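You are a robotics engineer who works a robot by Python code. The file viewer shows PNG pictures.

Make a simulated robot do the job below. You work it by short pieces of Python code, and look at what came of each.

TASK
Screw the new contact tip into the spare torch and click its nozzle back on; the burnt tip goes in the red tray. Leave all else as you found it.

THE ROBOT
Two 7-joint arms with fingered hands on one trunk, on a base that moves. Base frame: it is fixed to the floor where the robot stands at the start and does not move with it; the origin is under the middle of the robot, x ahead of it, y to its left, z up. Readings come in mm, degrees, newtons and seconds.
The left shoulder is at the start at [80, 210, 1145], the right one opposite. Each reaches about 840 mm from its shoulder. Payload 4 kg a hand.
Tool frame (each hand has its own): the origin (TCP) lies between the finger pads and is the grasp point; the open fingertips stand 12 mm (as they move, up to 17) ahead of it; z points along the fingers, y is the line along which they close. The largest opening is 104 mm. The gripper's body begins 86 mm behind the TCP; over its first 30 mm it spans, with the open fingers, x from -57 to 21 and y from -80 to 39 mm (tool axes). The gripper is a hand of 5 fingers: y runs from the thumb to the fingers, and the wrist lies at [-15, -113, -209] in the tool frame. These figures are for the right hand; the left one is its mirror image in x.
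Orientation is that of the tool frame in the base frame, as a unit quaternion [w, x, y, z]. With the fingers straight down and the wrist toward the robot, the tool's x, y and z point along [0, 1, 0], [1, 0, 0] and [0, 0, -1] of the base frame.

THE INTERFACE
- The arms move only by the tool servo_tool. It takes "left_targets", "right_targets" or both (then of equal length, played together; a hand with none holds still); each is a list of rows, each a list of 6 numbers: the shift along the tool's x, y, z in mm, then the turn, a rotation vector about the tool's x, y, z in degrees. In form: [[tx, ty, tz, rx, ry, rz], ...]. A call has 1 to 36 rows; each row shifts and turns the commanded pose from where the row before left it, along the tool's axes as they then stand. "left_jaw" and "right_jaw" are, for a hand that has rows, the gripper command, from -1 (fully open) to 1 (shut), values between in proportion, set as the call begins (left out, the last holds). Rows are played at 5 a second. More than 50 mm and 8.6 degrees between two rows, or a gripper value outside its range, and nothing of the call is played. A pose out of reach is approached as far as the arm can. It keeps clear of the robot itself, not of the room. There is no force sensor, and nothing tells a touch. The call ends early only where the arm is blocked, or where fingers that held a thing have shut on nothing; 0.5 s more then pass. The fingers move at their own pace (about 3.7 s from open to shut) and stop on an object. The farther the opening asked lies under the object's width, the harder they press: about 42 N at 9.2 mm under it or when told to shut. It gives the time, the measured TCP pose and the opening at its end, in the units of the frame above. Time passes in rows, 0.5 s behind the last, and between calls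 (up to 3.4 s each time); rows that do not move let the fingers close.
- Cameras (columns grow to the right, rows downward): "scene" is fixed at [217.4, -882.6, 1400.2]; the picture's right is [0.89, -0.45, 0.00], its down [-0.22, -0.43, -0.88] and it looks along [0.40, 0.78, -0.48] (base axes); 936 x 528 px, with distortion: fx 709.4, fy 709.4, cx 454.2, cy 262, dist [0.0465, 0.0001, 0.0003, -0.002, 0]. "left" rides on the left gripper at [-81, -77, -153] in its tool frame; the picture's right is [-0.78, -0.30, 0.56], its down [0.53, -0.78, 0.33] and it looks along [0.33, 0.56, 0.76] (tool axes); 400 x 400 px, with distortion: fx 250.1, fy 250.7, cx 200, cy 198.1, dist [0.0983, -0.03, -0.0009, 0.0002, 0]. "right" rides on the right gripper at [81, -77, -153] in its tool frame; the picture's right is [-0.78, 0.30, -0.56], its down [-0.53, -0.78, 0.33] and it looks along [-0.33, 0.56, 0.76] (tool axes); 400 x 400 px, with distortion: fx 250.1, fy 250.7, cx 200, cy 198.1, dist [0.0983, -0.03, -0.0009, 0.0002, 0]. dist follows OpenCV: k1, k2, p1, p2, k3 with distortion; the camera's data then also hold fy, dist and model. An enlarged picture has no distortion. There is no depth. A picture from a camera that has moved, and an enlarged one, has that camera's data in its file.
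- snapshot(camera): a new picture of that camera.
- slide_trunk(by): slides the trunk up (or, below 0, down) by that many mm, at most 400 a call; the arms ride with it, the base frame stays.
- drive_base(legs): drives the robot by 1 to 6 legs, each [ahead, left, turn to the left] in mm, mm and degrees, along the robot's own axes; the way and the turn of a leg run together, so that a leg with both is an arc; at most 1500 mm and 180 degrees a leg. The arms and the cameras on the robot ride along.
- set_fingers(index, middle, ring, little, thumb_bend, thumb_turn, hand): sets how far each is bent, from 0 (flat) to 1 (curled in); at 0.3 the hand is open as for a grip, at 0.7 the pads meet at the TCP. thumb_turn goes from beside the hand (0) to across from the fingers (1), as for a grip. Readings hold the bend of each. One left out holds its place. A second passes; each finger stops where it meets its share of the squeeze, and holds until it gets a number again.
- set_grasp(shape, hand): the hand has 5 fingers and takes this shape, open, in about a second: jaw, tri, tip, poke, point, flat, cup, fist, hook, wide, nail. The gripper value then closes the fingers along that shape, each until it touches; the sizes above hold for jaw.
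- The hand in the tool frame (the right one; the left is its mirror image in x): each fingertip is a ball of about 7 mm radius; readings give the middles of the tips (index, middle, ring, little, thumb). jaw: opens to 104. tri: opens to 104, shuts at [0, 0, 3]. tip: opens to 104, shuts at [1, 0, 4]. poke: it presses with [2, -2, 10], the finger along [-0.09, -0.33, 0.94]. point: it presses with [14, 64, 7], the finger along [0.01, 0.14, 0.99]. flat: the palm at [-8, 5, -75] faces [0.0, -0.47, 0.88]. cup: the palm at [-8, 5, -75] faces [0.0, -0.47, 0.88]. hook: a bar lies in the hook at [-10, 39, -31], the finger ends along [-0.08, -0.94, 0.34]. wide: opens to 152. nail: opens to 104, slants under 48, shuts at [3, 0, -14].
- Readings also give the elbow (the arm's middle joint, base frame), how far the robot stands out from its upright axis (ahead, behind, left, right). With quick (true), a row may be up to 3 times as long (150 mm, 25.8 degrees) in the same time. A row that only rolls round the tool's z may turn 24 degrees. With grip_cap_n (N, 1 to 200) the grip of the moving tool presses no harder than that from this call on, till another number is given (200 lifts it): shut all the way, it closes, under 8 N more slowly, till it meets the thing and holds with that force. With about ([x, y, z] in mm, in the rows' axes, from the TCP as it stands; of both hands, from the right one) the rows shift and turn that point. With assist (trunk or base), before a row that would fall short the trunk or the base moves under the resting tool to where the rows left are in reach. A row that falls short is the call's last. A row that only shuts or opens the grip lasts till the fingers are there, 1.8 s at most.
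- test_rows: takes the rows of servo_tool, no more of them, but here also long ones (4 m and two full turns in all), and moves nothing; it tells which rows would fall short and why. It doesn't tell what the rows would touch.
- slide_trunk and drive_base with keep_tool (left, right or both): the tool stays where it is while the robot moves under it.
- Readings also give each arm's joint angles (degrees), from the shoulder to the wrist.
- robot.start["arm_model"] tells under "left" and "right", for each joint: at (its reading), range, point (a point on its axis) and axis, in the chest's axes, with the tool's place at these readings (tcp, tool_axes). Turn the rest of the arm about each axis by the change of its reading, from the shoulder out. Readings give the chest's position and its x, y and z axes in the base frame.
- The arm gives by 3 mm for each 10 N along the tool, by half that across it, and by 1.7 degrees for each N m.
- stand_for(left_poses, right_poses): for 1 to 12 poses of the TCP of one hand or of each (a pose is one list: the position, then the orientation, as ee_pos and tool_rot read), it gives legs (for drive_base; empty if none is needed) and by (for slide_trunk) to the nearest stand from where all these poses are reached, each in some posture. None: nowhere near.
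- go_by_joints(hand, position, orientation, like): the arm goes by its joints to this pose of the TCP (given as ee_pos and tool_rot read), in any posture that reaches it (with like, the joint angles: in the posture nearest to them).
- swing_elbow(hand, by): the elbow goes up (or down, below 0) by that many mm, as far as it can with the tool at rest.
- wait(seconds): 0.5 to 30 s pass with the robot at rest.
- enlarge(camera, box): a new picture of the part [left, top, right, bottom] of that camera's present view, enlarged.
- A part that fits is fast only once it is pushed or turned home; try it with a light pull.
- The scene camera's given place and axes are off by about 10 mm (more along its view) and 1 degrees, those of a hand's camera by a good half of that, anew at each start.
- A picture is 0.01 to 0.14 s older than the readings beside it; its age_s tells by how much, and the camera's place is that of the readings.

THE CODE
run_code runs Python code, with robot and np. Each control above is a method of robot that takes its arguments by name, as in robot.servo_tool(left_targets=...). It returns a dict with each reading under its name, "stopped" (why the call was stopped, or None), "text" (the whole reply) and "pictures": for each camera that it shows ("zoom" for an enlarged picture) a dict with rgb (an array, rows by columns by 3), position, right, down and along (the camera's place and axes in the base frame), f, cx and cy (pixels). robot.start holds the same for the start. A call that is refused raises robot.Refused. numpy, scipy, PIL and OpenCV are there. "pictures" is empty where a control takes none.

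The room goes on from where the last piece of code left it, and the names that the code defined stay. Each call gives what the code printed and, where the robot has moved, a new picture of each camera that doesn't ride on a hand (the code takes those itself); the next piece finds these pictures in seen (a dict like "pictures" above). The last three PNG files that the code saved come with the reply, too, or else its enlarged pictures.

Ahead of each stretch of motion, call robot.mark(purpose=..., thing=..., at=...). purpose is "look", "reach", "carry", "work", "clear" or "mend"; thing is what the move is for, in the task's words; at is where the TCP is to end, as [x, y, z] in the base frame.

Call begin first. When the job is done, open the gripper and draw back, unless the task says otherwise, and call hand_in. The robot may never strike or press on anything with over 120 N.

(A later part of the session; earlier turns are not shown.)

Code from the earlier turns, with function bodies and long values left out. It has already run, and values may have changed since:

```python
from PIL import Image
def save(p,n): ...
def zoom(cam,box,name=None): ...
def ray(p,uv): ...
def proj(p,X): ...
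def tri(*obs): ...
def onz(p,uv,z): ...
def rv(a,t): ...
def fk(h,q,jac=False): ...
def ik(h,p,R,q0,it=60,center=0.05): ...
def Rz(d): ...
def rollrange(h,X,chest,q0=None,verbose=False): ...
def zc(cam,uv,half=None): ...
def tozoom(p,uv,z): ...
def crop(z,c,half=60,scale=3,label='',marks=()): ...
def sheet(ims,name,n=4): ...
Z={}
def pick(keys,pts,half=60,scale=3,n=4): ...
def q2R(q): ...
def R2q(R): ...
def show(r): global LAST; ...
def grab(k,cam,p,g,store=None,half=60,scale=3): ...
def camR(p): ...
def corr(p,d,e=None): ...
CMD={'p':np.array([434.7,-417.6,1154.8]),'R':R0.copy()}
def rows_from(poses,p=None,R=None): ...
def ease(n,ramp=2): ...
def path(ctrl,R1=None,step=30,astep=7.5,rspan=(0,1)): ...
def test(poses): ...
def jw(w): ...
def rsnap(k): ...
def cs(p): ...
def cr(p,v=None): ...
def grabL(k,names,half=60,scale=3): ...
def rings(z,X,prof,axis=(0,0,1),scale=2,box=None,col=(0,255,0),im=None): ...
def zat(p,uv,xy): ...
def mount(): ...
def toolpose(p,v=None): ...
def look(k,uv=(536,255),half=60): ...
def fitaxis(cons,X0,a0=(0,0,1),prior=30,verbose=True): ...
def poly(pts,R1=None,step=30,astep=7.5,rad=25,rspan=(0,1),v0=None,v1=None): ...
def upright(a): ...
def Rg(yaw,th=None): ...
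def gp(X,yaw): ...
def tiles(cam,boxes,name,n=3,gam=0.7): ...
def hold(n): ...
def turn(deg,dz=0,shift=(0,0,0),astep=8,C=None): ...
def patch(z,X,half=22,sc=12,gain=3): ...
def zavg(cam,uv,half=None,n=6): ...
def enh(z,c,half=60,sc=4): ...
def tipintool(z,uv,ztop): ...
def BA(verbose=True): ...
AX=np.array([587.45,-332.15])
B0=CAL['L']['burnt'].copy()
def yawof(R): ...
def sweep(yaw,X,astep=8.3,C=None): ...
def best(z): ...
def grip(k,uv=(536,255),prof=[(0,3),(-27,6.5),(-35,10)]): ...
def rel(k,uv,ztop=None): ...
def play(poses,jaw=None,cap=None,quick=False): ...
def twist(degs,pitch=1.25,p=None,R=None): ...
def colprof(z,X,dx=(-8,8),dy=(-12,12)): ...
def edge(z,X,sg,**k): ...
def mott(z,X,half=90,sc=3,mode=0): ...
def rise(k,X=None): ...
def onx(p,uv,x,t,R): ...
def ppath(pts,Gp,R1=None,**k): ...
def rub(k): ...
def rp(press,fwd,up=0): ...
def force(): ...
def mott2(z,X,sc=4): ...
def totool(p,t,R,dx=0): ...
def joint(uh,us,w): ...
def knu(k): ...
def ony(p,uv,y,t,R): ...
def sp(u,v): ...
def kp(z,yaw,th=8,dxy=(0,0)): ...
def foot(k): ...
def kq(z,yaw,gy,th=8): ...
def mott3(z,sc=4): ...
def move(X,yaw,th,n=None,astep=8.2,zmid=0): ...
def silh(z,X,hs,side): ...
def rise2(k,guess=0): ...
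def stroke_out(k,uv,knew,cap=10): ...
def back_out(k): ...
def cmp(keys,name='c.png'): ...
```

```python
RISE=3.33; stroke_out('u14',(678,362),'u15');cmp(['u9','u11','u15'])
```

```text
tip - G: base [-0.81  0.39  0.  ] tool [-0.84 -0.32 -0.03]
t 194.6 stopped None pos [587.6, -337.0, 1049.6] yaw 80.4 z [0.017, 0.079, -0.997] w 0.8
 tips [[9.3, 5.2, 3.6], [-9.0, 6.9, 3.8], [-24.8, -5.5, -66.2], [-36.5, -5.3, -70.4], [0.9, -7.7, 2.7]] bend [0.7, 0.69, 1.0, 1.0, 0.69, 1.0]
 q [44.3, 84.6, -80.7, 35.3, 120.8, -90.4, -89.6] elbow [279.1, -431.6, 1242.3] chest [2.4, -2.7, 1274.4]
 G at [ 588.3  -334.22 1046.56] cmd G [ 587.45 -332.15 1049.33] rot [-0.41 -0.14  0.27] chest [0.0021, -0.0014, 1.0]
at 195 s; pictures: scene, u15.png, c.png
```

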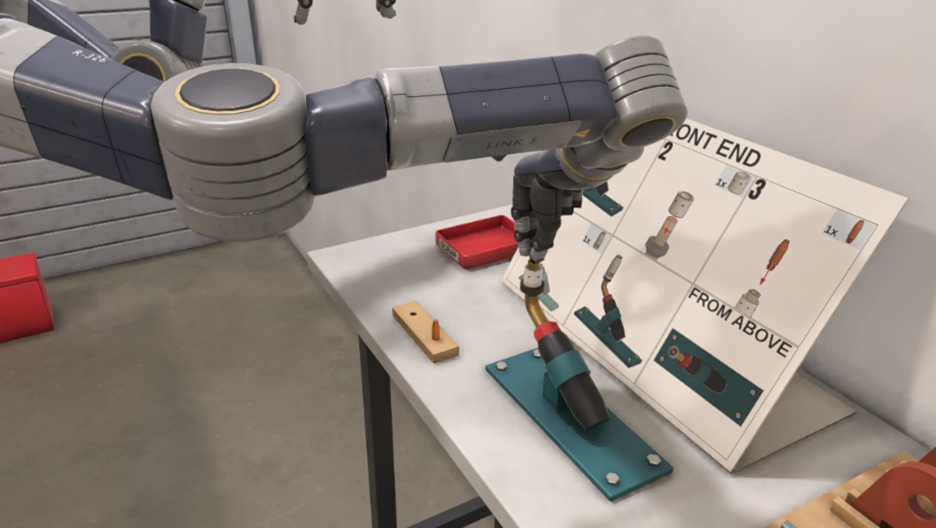

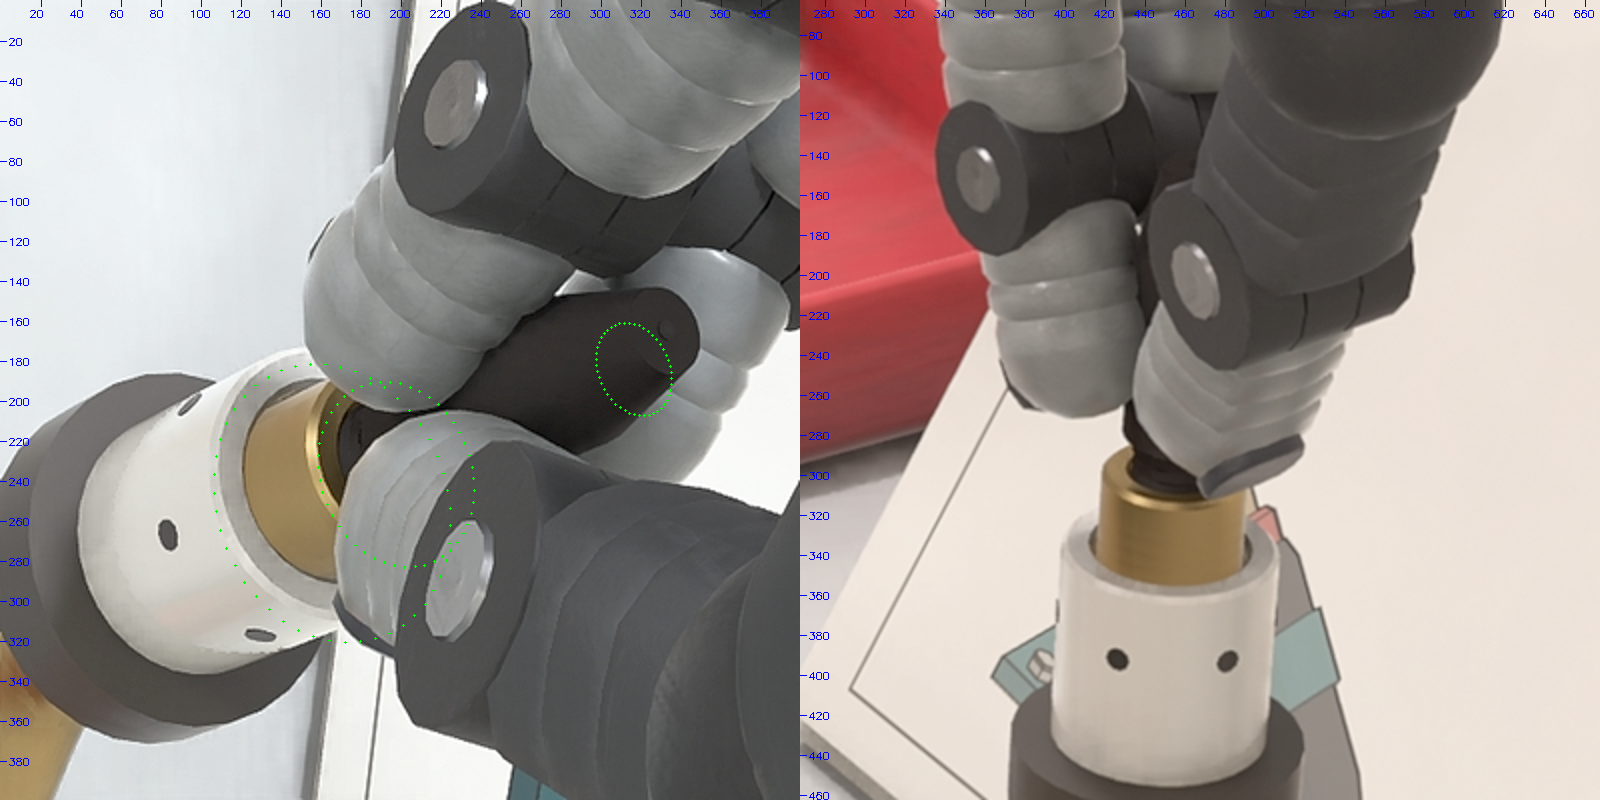

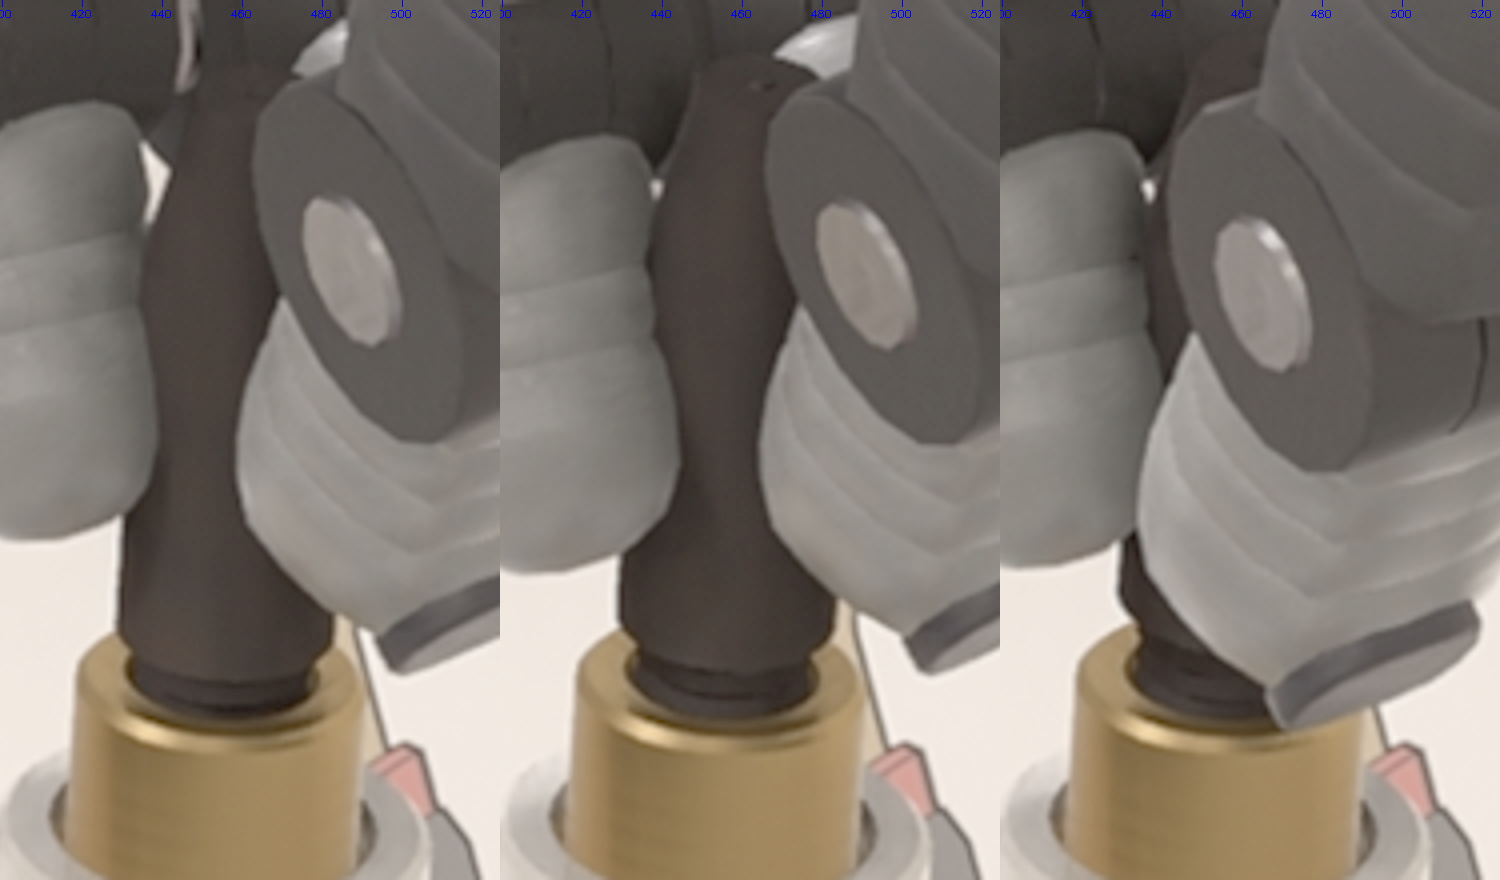

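```python
back_out('u16')
```

```text
t 200.8 stopped None pos [589.0, -331.2, 1049.1] yaw -94.8 z [-0.01, -0.084, -0.996] w 22.2
 tips [[9.0, 17.7, 4.4], [-8.9, 17.4, 3.6], [-24.5, -7.5, -55.2], [-35.7, -8.3, -61.7], [-0.1, -18.8, 3.8]] bend [0.61, 0.61, 0.95, 0.96, 0.61, 1.0]
 q [26.9, 94.1, -103.3, 58.5, 66.0, -105.0, 123.1] elbow [337.6, -364.8, 1302.1] chest [3.8, -1.1, 1275.4]
 G at [ 588.48 -332.45 1046.07] cmd G [ 587.45 -332.15 1047.83] rot [0.12 0.12 0.2 ] chest [0.0032, -0.001, 1.0]
u16 rise by cone [np.float64(3.9), np.float64(3.11)] by top 3.84
at 201 s; pictures: scene, u16.png
```

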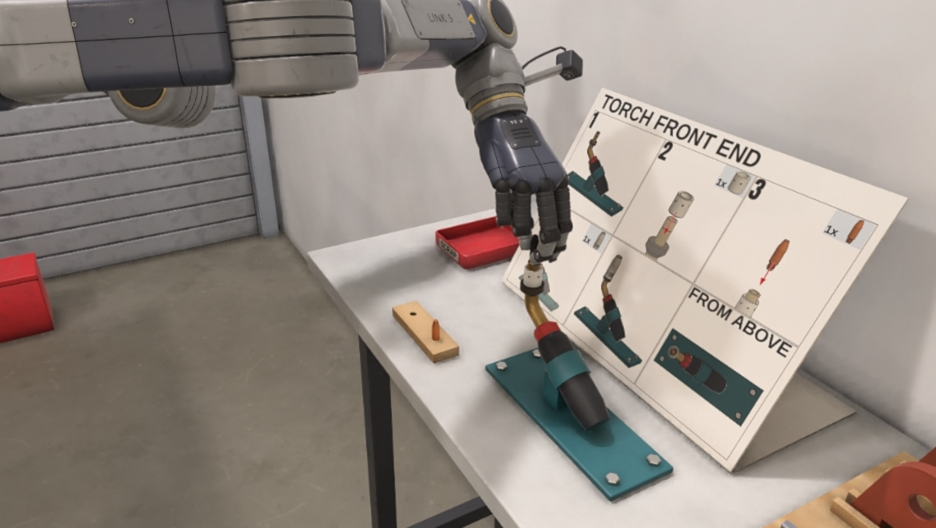

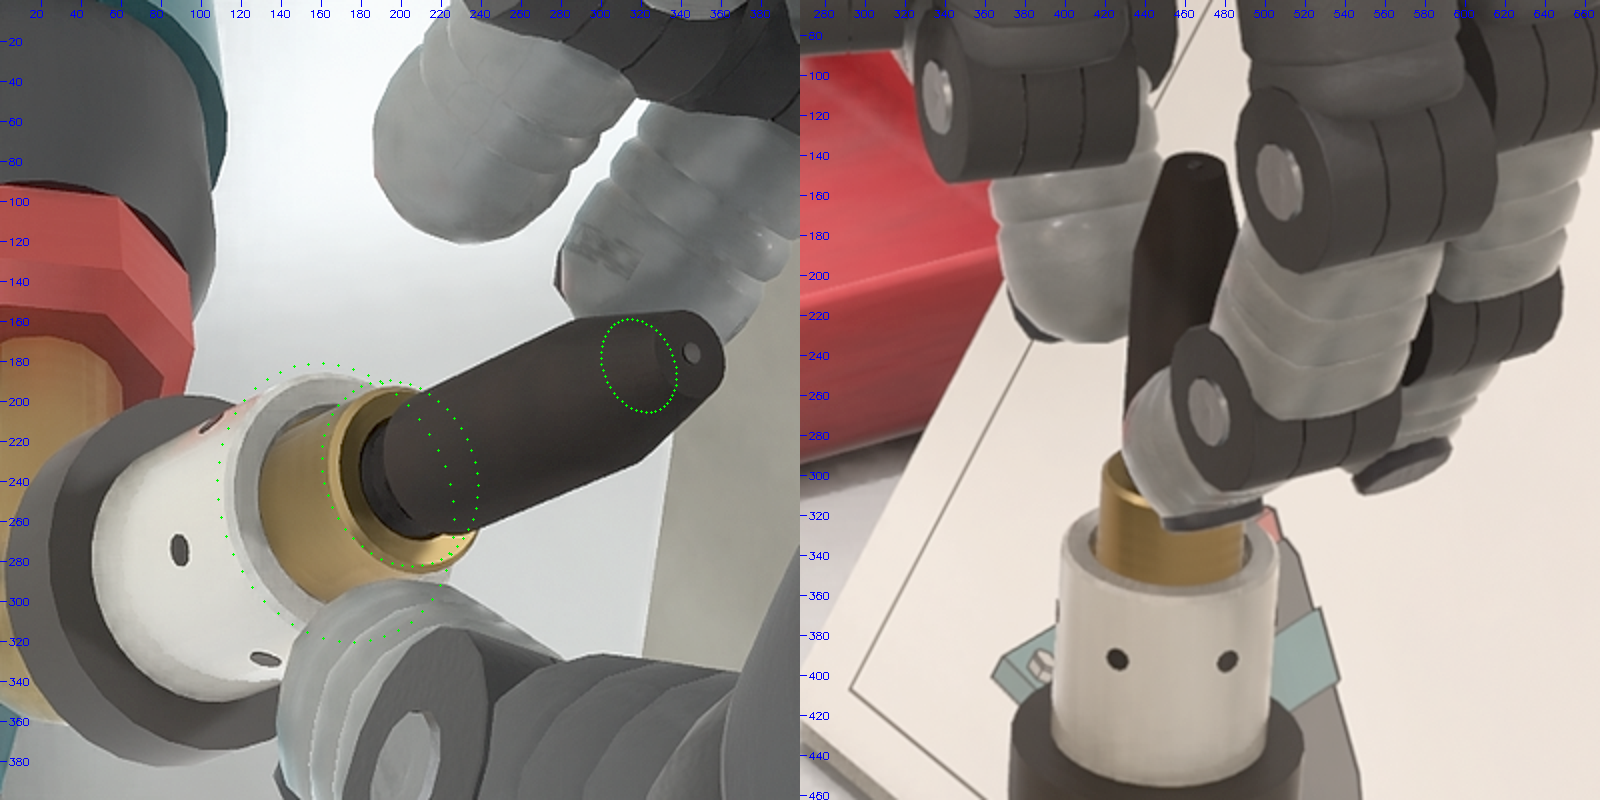

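```python
RISE=3.87; stroke_out('u16',(692,353),'u17');cmp(['u11','u15','u17'])
```

```text
tip - G: base [-1.18 -0.21  0.  ] tool [-1.16  0.31  0.03]
t 206.6 stopped None pos [588.8, -337.1, 1049.7] yaw 80.4 z [0.015, 0.081, -0.997] w 1.6
 tips [[9.0, 8.5, 3.8], [-8.8, 2.1, 1.8], [-25.4, -4.2, -65.4], [-37.1, -5.7, -69.7], [5.6, -6.6, 1.9]] bend [0.7, 0.72, 1.0, 1.0, 0.71, 1.0]
 q [44.1, 85.0, -82.0, 34.8, 122.2, -90.2, -90.1] elbow [278.9, -434.6, 1244.8] chest [2.0, -2.4, 1275.1]
 G at [ 588.41 -334.16 1046.24] cmd G [ 587.45 -332.15 1049.87] rot [-0.31 -0.04  0.26] chest [0.0021, -0.0016, 1.0]
at 207 s; pictures: scene, u17.png, c.png
```

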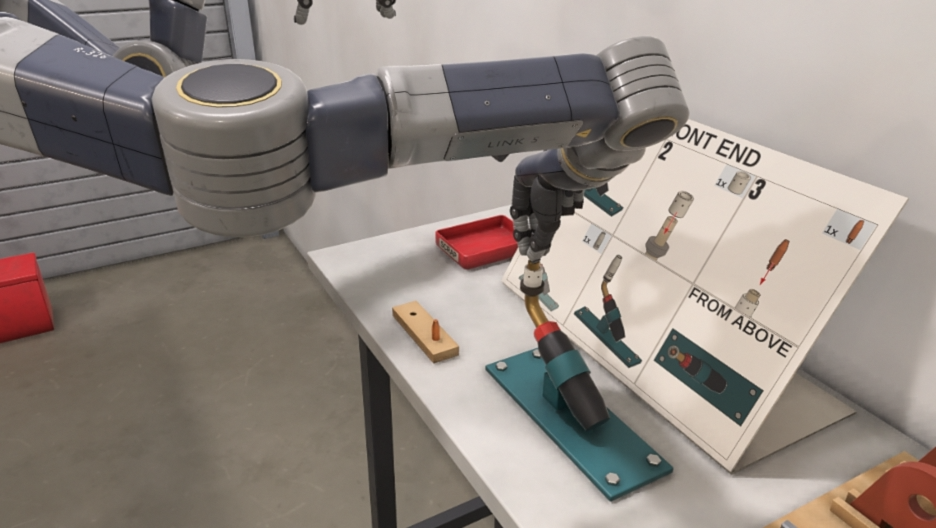

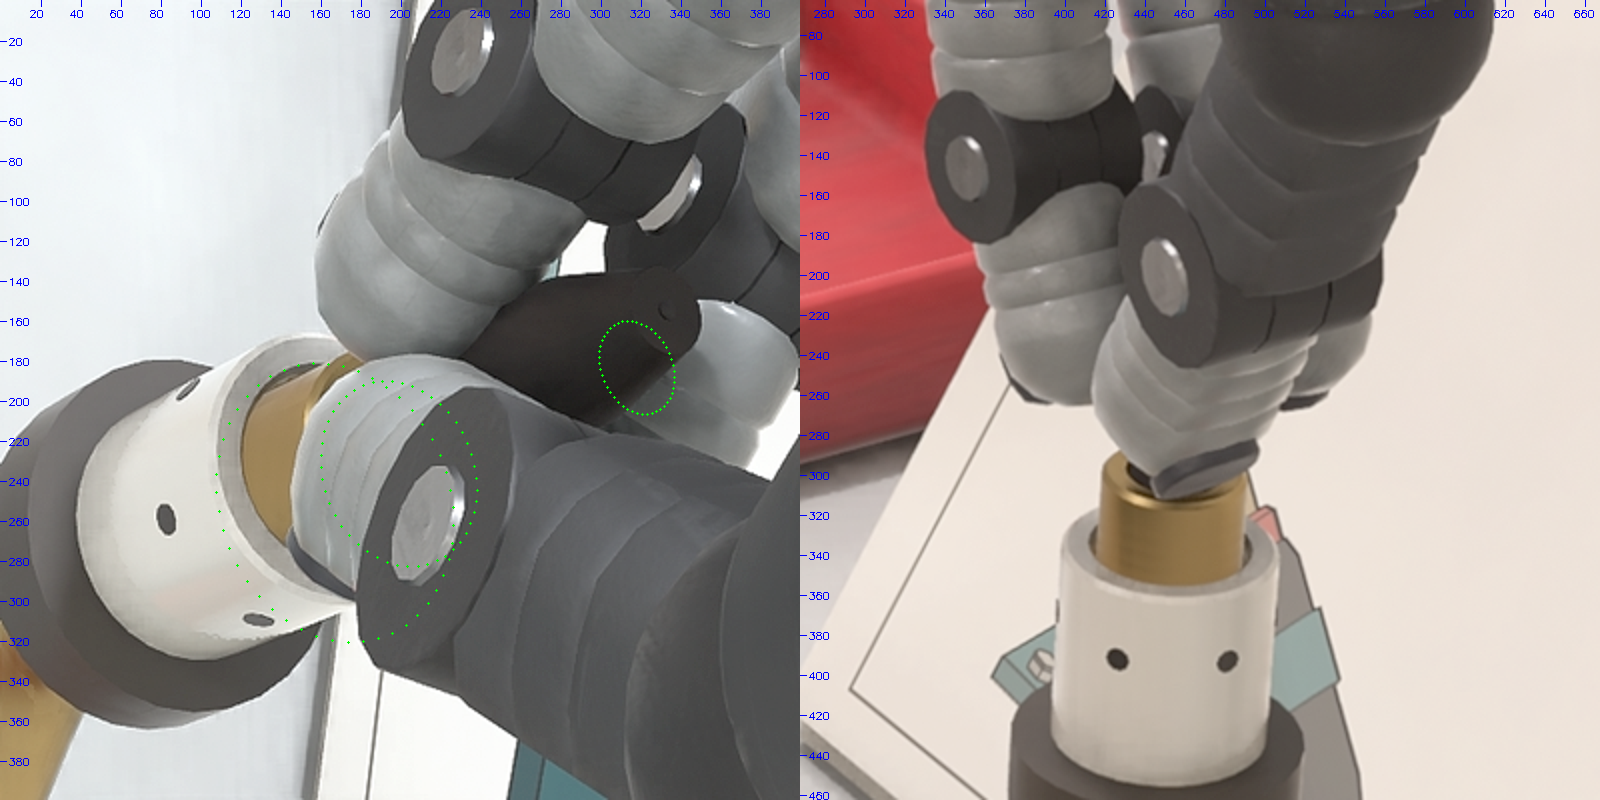

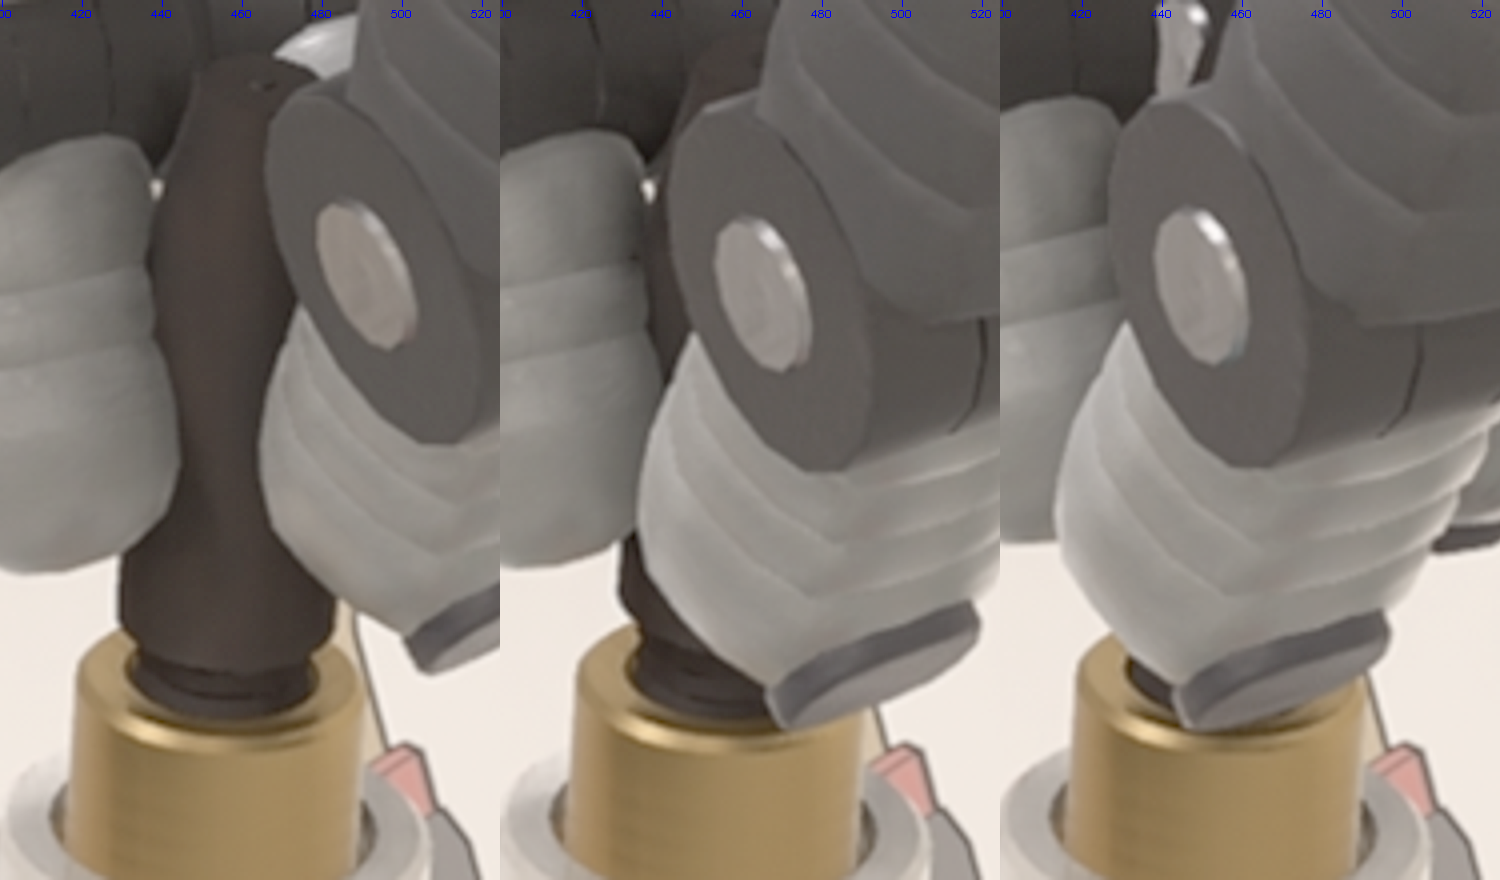

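```python
back_out('u18')
```

```text
t 212.6 stopped None pos [589.4, -331.8, 1050.1] yaw -94.9 z [-0.008, -0.088, -0.996] w 23.0
 tips [[9.1, 18.2, 4.2], [-8.8, 17.7, 3.6], [-25.3, -6.7, -55.5], [-37.6, -7.7, -61.6], [0.0, -18.9, 3.2]] bend [0.62, 0.61, 0.95, 0.96, 0.61, 1.0]
 q [26.4, 95.2, -105.5, 58.3, 68.2, -104.0, 123.6] elbow [336.9, -360.3, 1306.8] chest [3.6, -1.5, 1274.6]
 G at [ 589.01 -332.59 1046.61] cmd G [ 587.45 -332.15 1048.37] rot [0.07 0.11 0.24] chest [0.0034, -0.0011, 1.0]
u18 rise by cone [np.float64(4.3), np.float64(3.57)] by top 4.26
at 213 s; pictures: scene, u18.png
```

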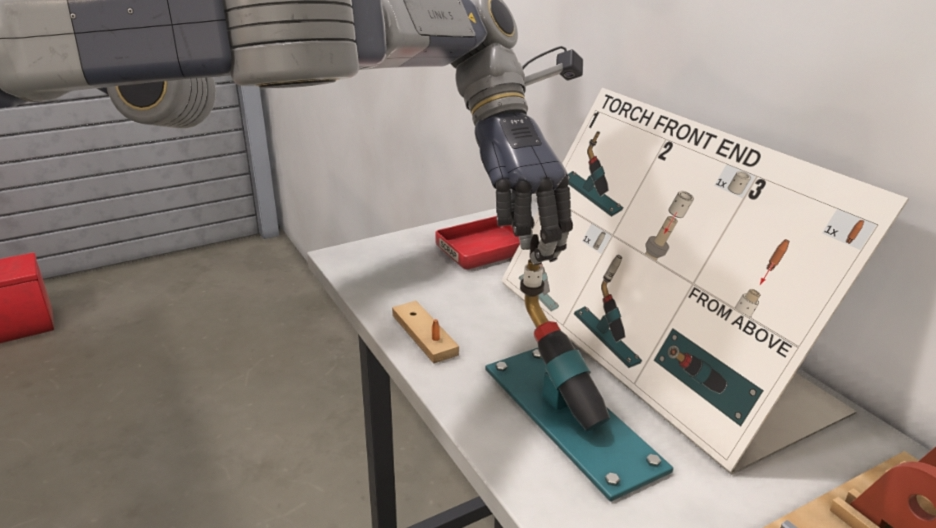

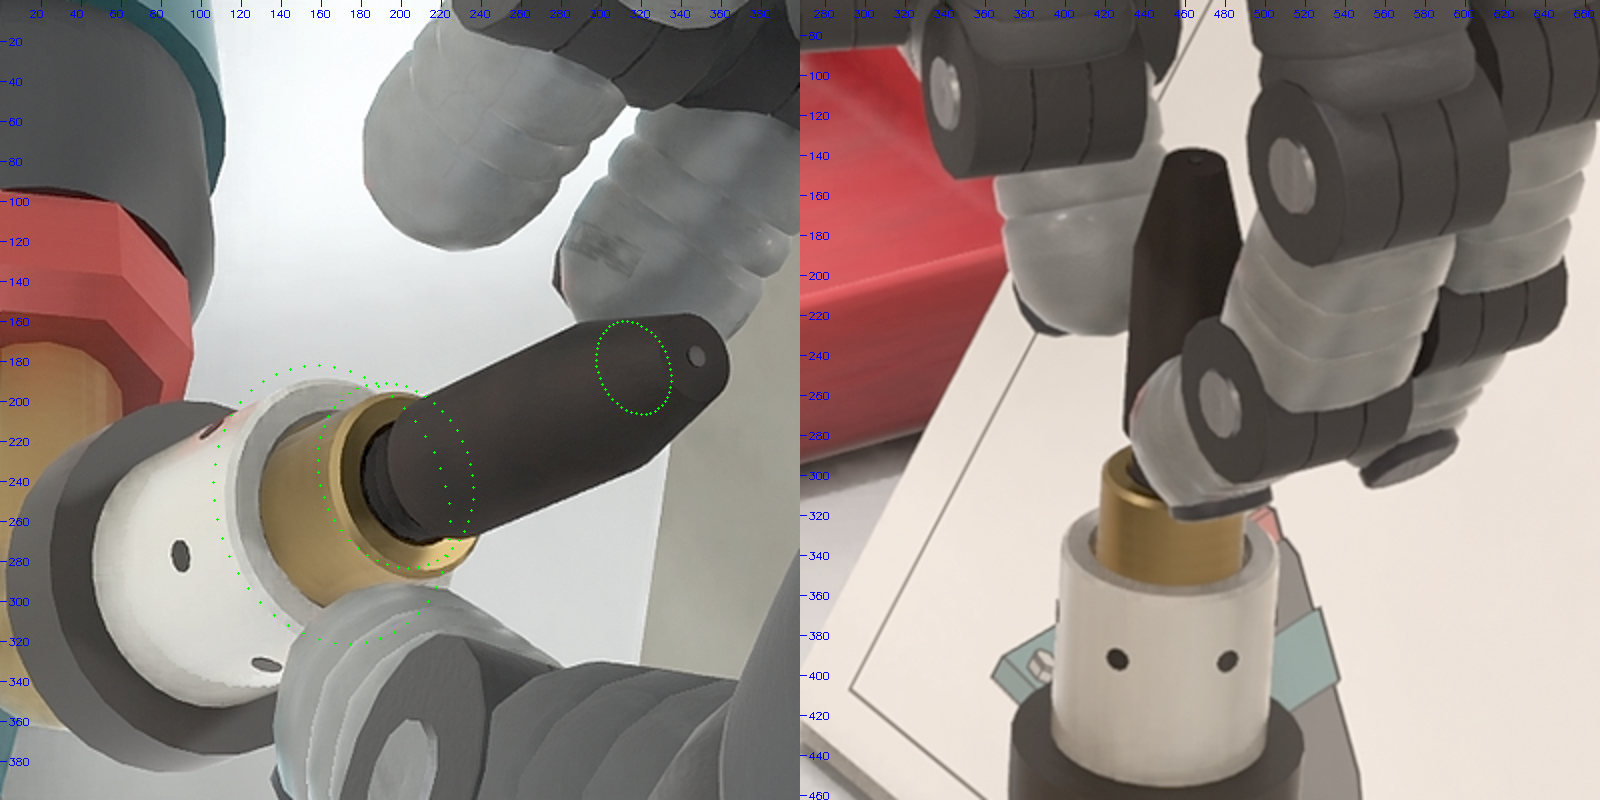

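```python
def stroke_out(k,uv,knew,cap=10):
    d=rel(k,uv,B0[2]+RISE)-0.5*CMD['R'][:,0]
    CMD['p']=CMD['p']-0.7*d
    robot.mark(purpose='work',thing='burnt tip',at=gp([*AX,1047.5+RISE],80)[0].tolist())
    p0=CMD['p'].copy();p1=gp([*AX,1045+RISE],-95)[0];CMD['p']=p1;ps=[(p1,CMD['R'])]*4+turn(175,2.5);CMD['p']=p0
    play(ps,jaw=1,cap=cap);grip(knew)
def back_out(k):
    play(hold(2)+move([*AX,1045.5+RISE],-95,-5),jaw=jw(22));grip(k);rise2(k,RISE+.5)
RISE=4.28; stroke_out('u18',(696,356),'u19');cmp(['u11','u15','u19'])
```

```text
tip - G: base [-1.59 -0.21  0.  ] tool [-1.57  0.34  0.03]
t 218.5 stopped None pos [587.0, -336.1, 1051.7] yaw 80.0 z [0.019, 0.083, -0.996] w 0.0
 tips [[9.0, 5.7, 4.4], [-8.7, 7.2, 5.8], [-25.1, -3.9, -65.8], [-37.2, -5.9, -71.8], [-4.0, -7.3, 2.5]] bend [0.7, 0.69, 1.0, 1.0, 0.69, 1.0]
 q [44.8, 84.2, -79.6, 36.1, 120.1, -90.5, -89.0] elbow [276.6, -433.3, 1237.7] chest [3.3, -1.7, 1274.6]
 G at [ 586.76 -334.02 1048.41] cmd G [ 587.45 -332.15 1051.78] rot [-0.15 -0.1   0.09] chest [0.0026, -0.0014, 1.0]
at 218 s; pictures: scene, u19.png, c.png
```

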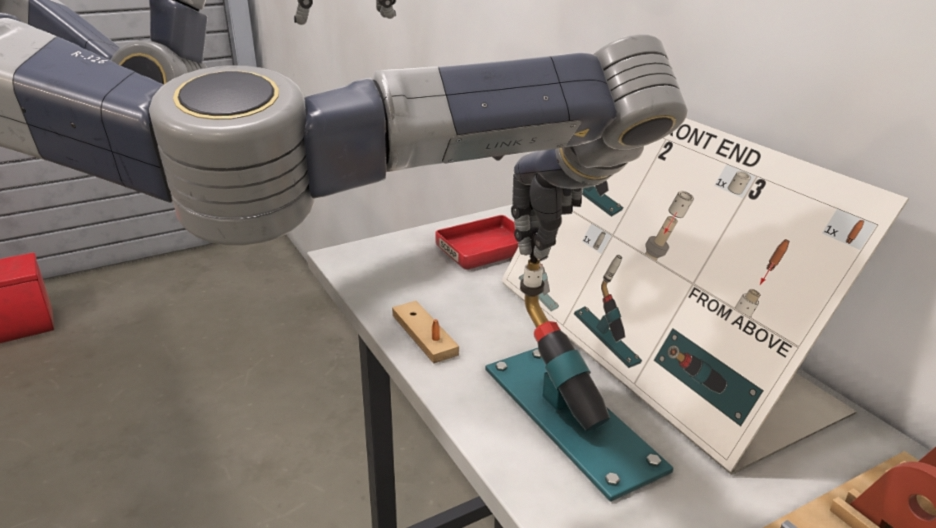

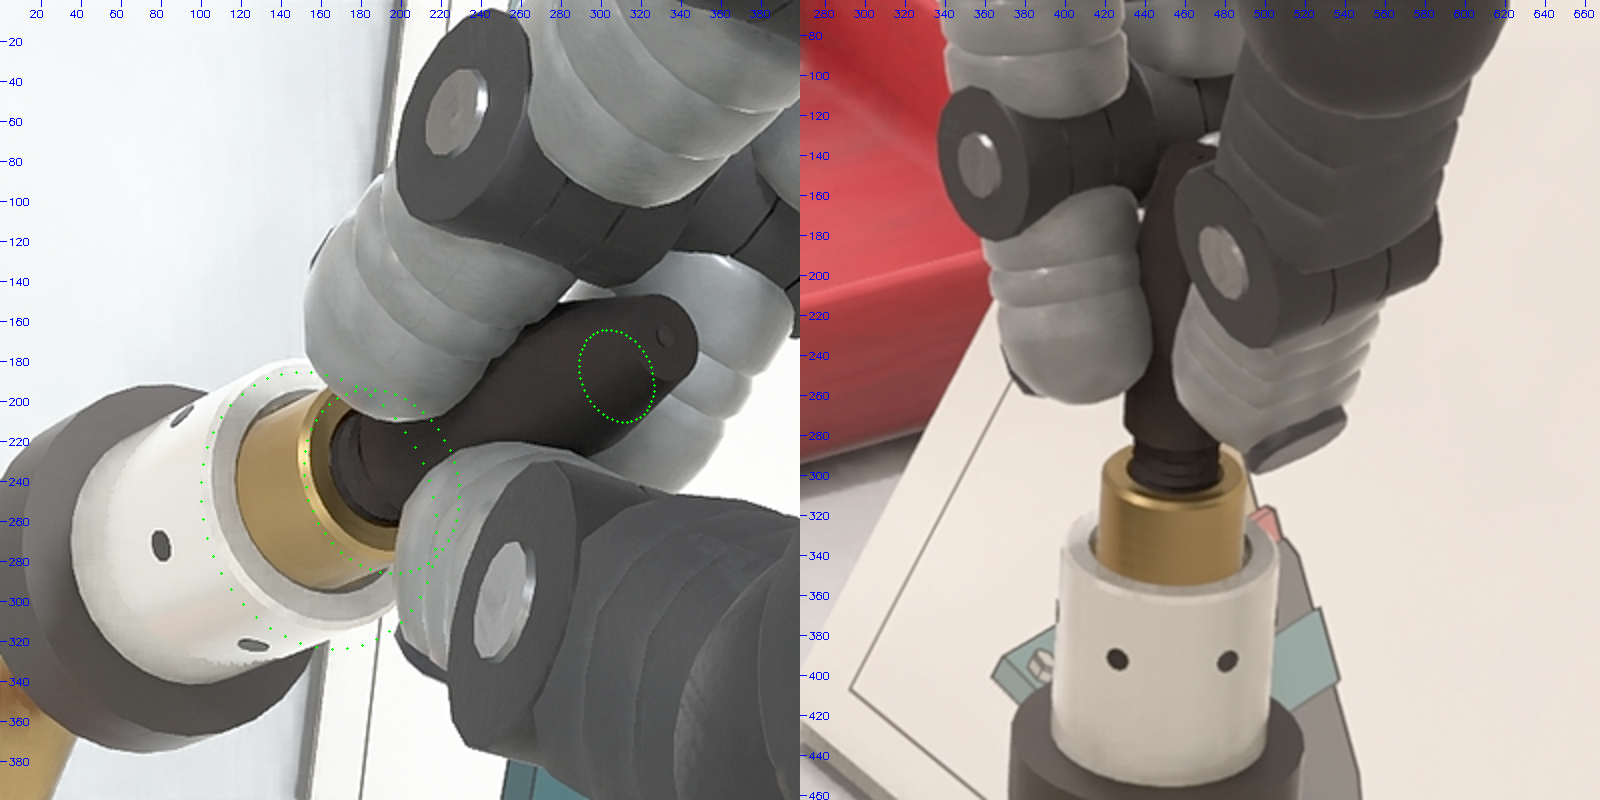

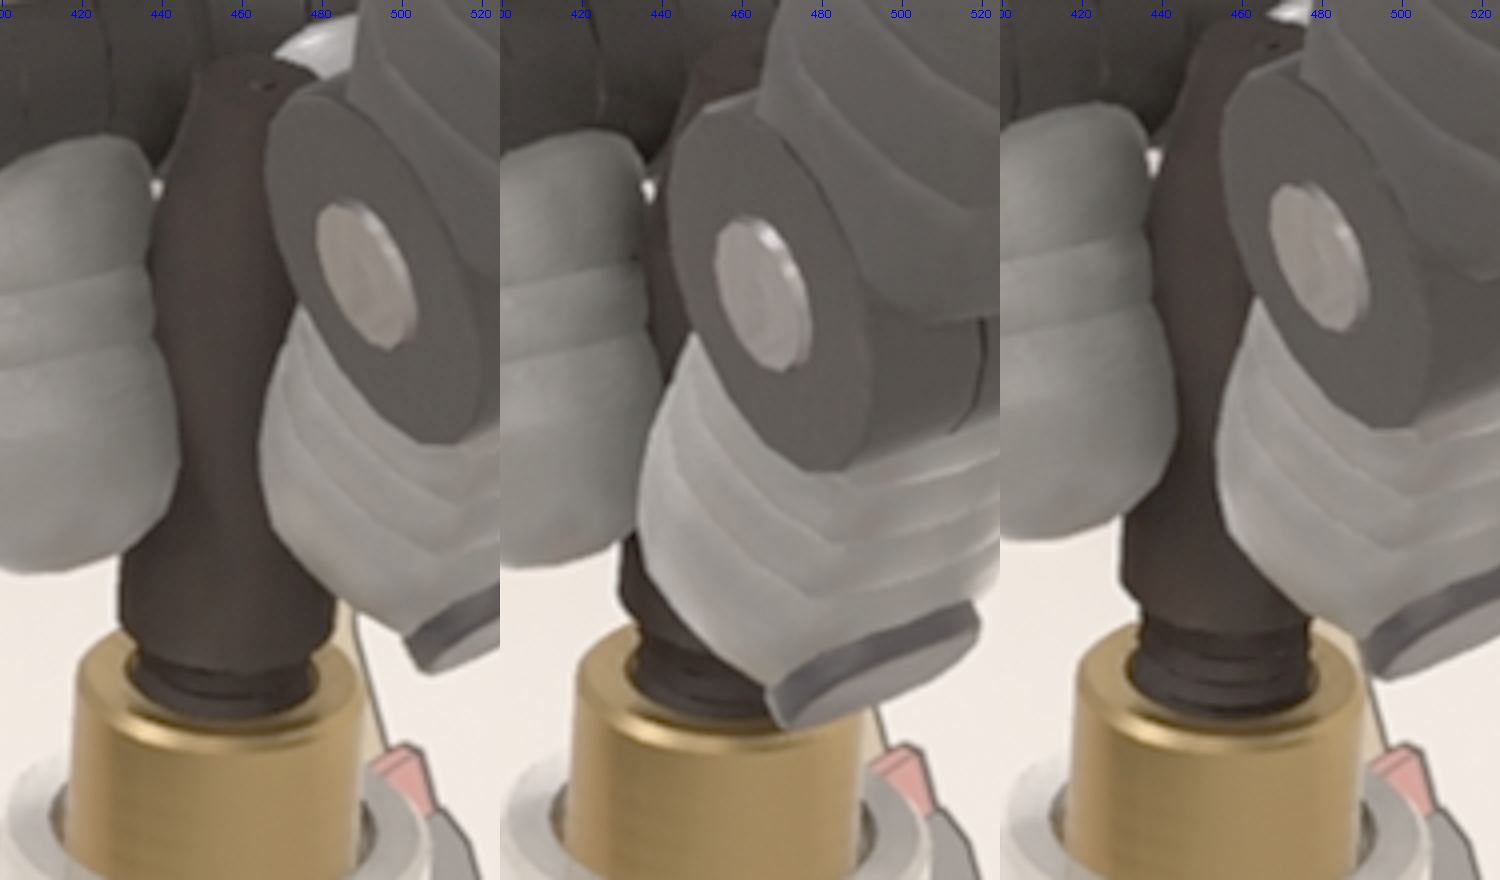

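```python
back_out('u20')
```

```text
t 224.8 stopped None pos [588.6, -331.3, 1050.2] yaw -94.7 z [-0.01, -0.088, -0.996] w 21.7
 tips [[8.3, 18.2, 3.9], [-8.1, 18.8, 3.4], [-25.2, -6.9, -54.6], [-37.0, -9.1, -62.3], [-0.7, -18.9, 3.1]] bend [0.61, 0.61, 0.95, 0.96, 0.61, 1.0]
 q [26.7, 95.5, -105.4, 58.9, 68.2, -104.1, 123.6] elbow [334.7, -361.6, 1310.0] chest [5.2, -2.2, 1275.3]
 G at [ 588.09 -332.76 1047.56] cmd G [ 587.45 -332.15 1049.78] rot [0.08 0.07 0.34] chest [0.0032, -0.0011, 1.0]
u20 rise by cone [np.float64(4.85), np.float64(4.13)] by top 4.8
at 225 s; pictures: scene, u20.png
```

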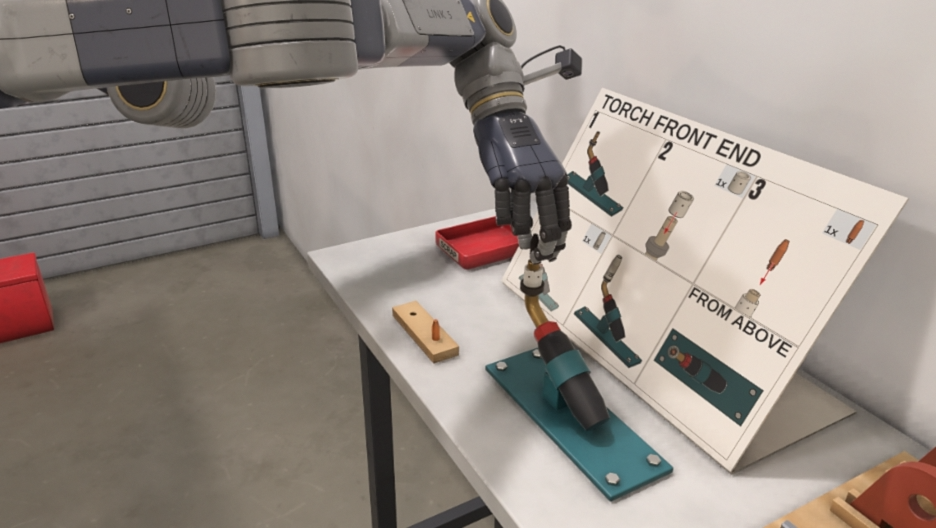

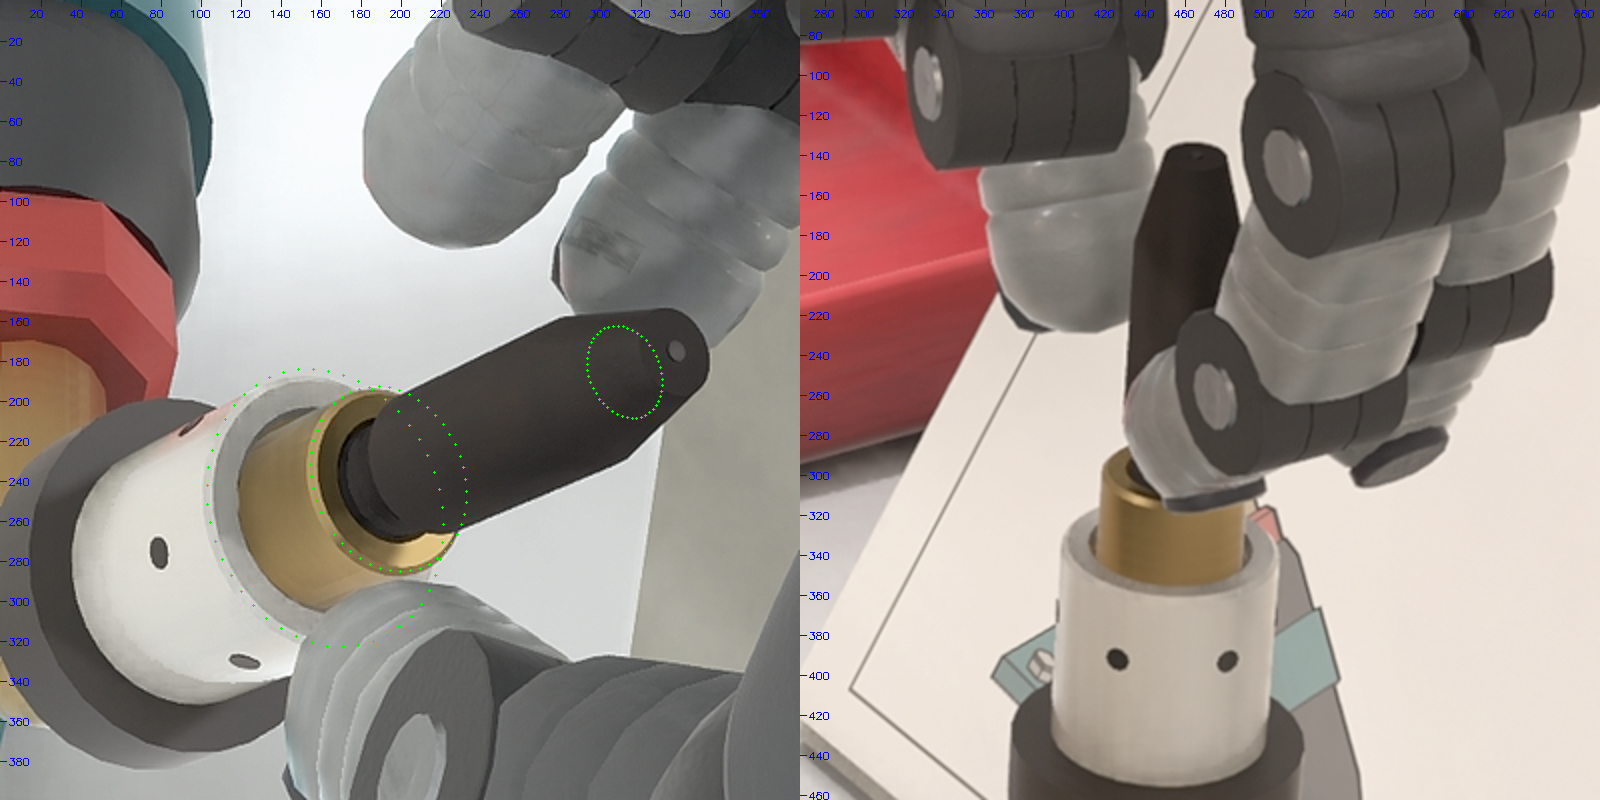

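```python
RISE=4.82; stroke_out('u20',(676,351),'u21');cmp(['u11','u19','u21'])
```

```text
tip - G: base [-0.33 -0.11  0.  ] tool [-0.32  0.13  0.01]
t 231.7 stopped None pos [587.3, -336.9, 1053.7] yaw 80.0 z [0.017, 0.083, -0.996] w 0.0
 tips [[7.6, -0.5, 3.2], [-9.7, 7.8, 3.8], [-24.7, -4.8, -65.3], [-37.2, -4.9, -70.8], [0.5, -4.6, 1.7]] bend [0.71, 0.69, 1.0, 1.0, 0.71, 1.0]
 q [44.7, 84.9, -81.3, 35.9, 121.7, -90.1, -89.2] elbow [276.3, -434.7, 1244.4] chest [3.9, -1.7, 1275.8]
 G at [ 587.76 -333.89 1049.8 ] cmd G [ 587.45 -332.15 1052.32] rot [-0.17 -0.05 -0.01] chest [0.0031, -0.0015, 1.0]
at 232 s; pictures: scene, u21.png, c.png
```

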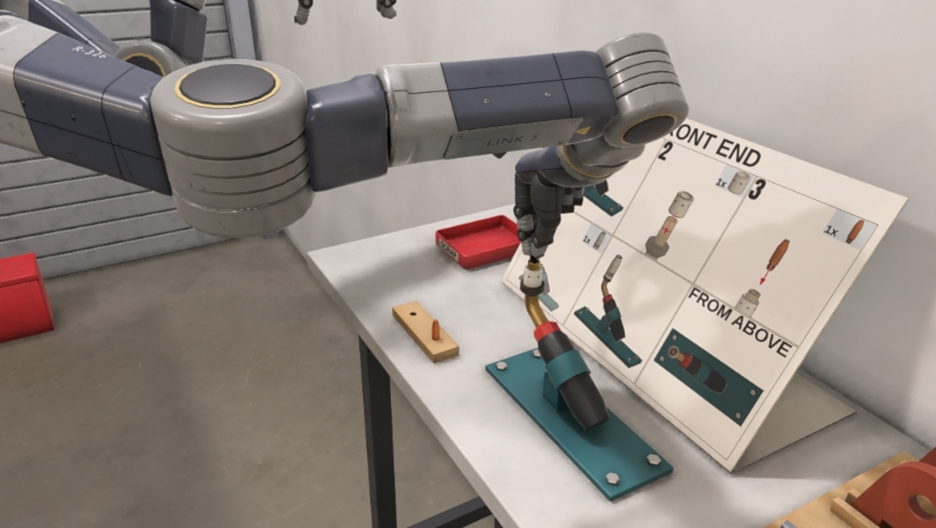

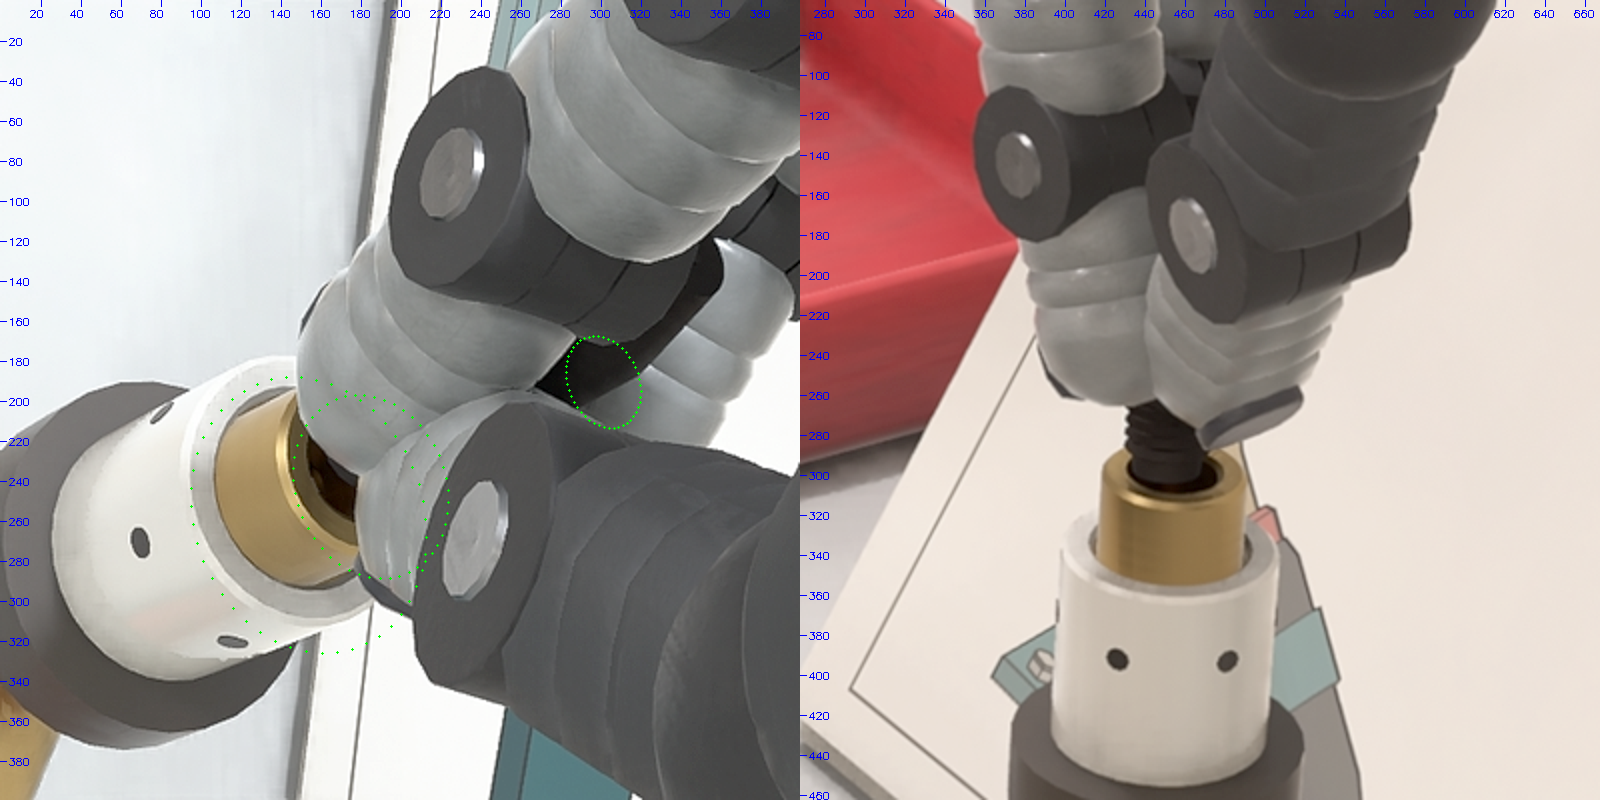

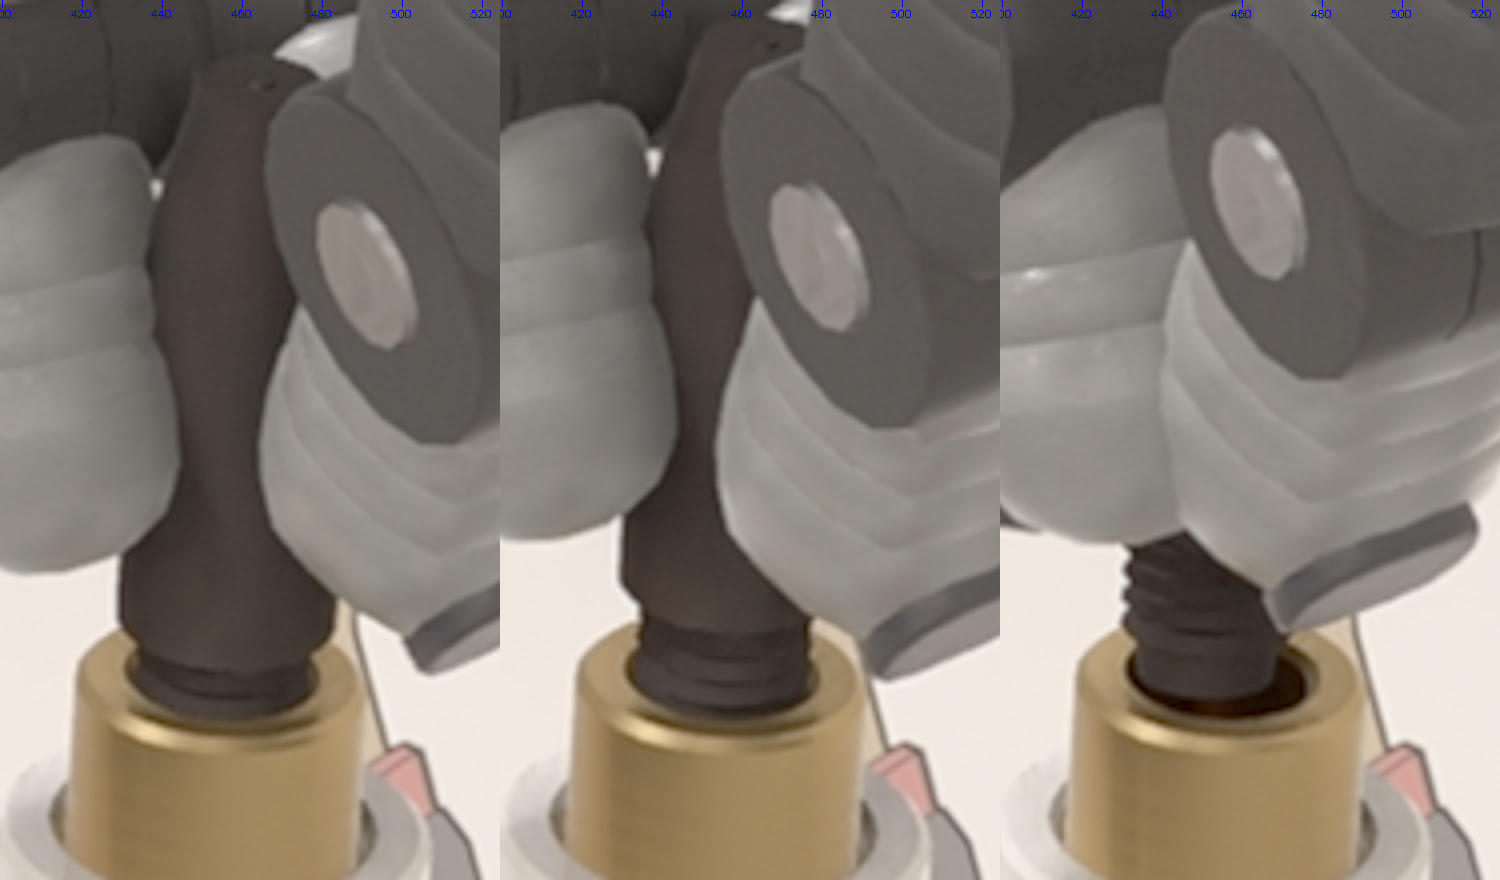

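```python
grip('u22');cmp(['u19','u21','u22'])
```

```text
G at [ 587.76 -333.91 1049.81] cmd G [ 587.45 -332.15 1052.32] rot [-0.17 -0.05 -0.01] chest [0.0031, -0.0015, 1.0]
at 232 s; pictures: u22.png, c.png
```

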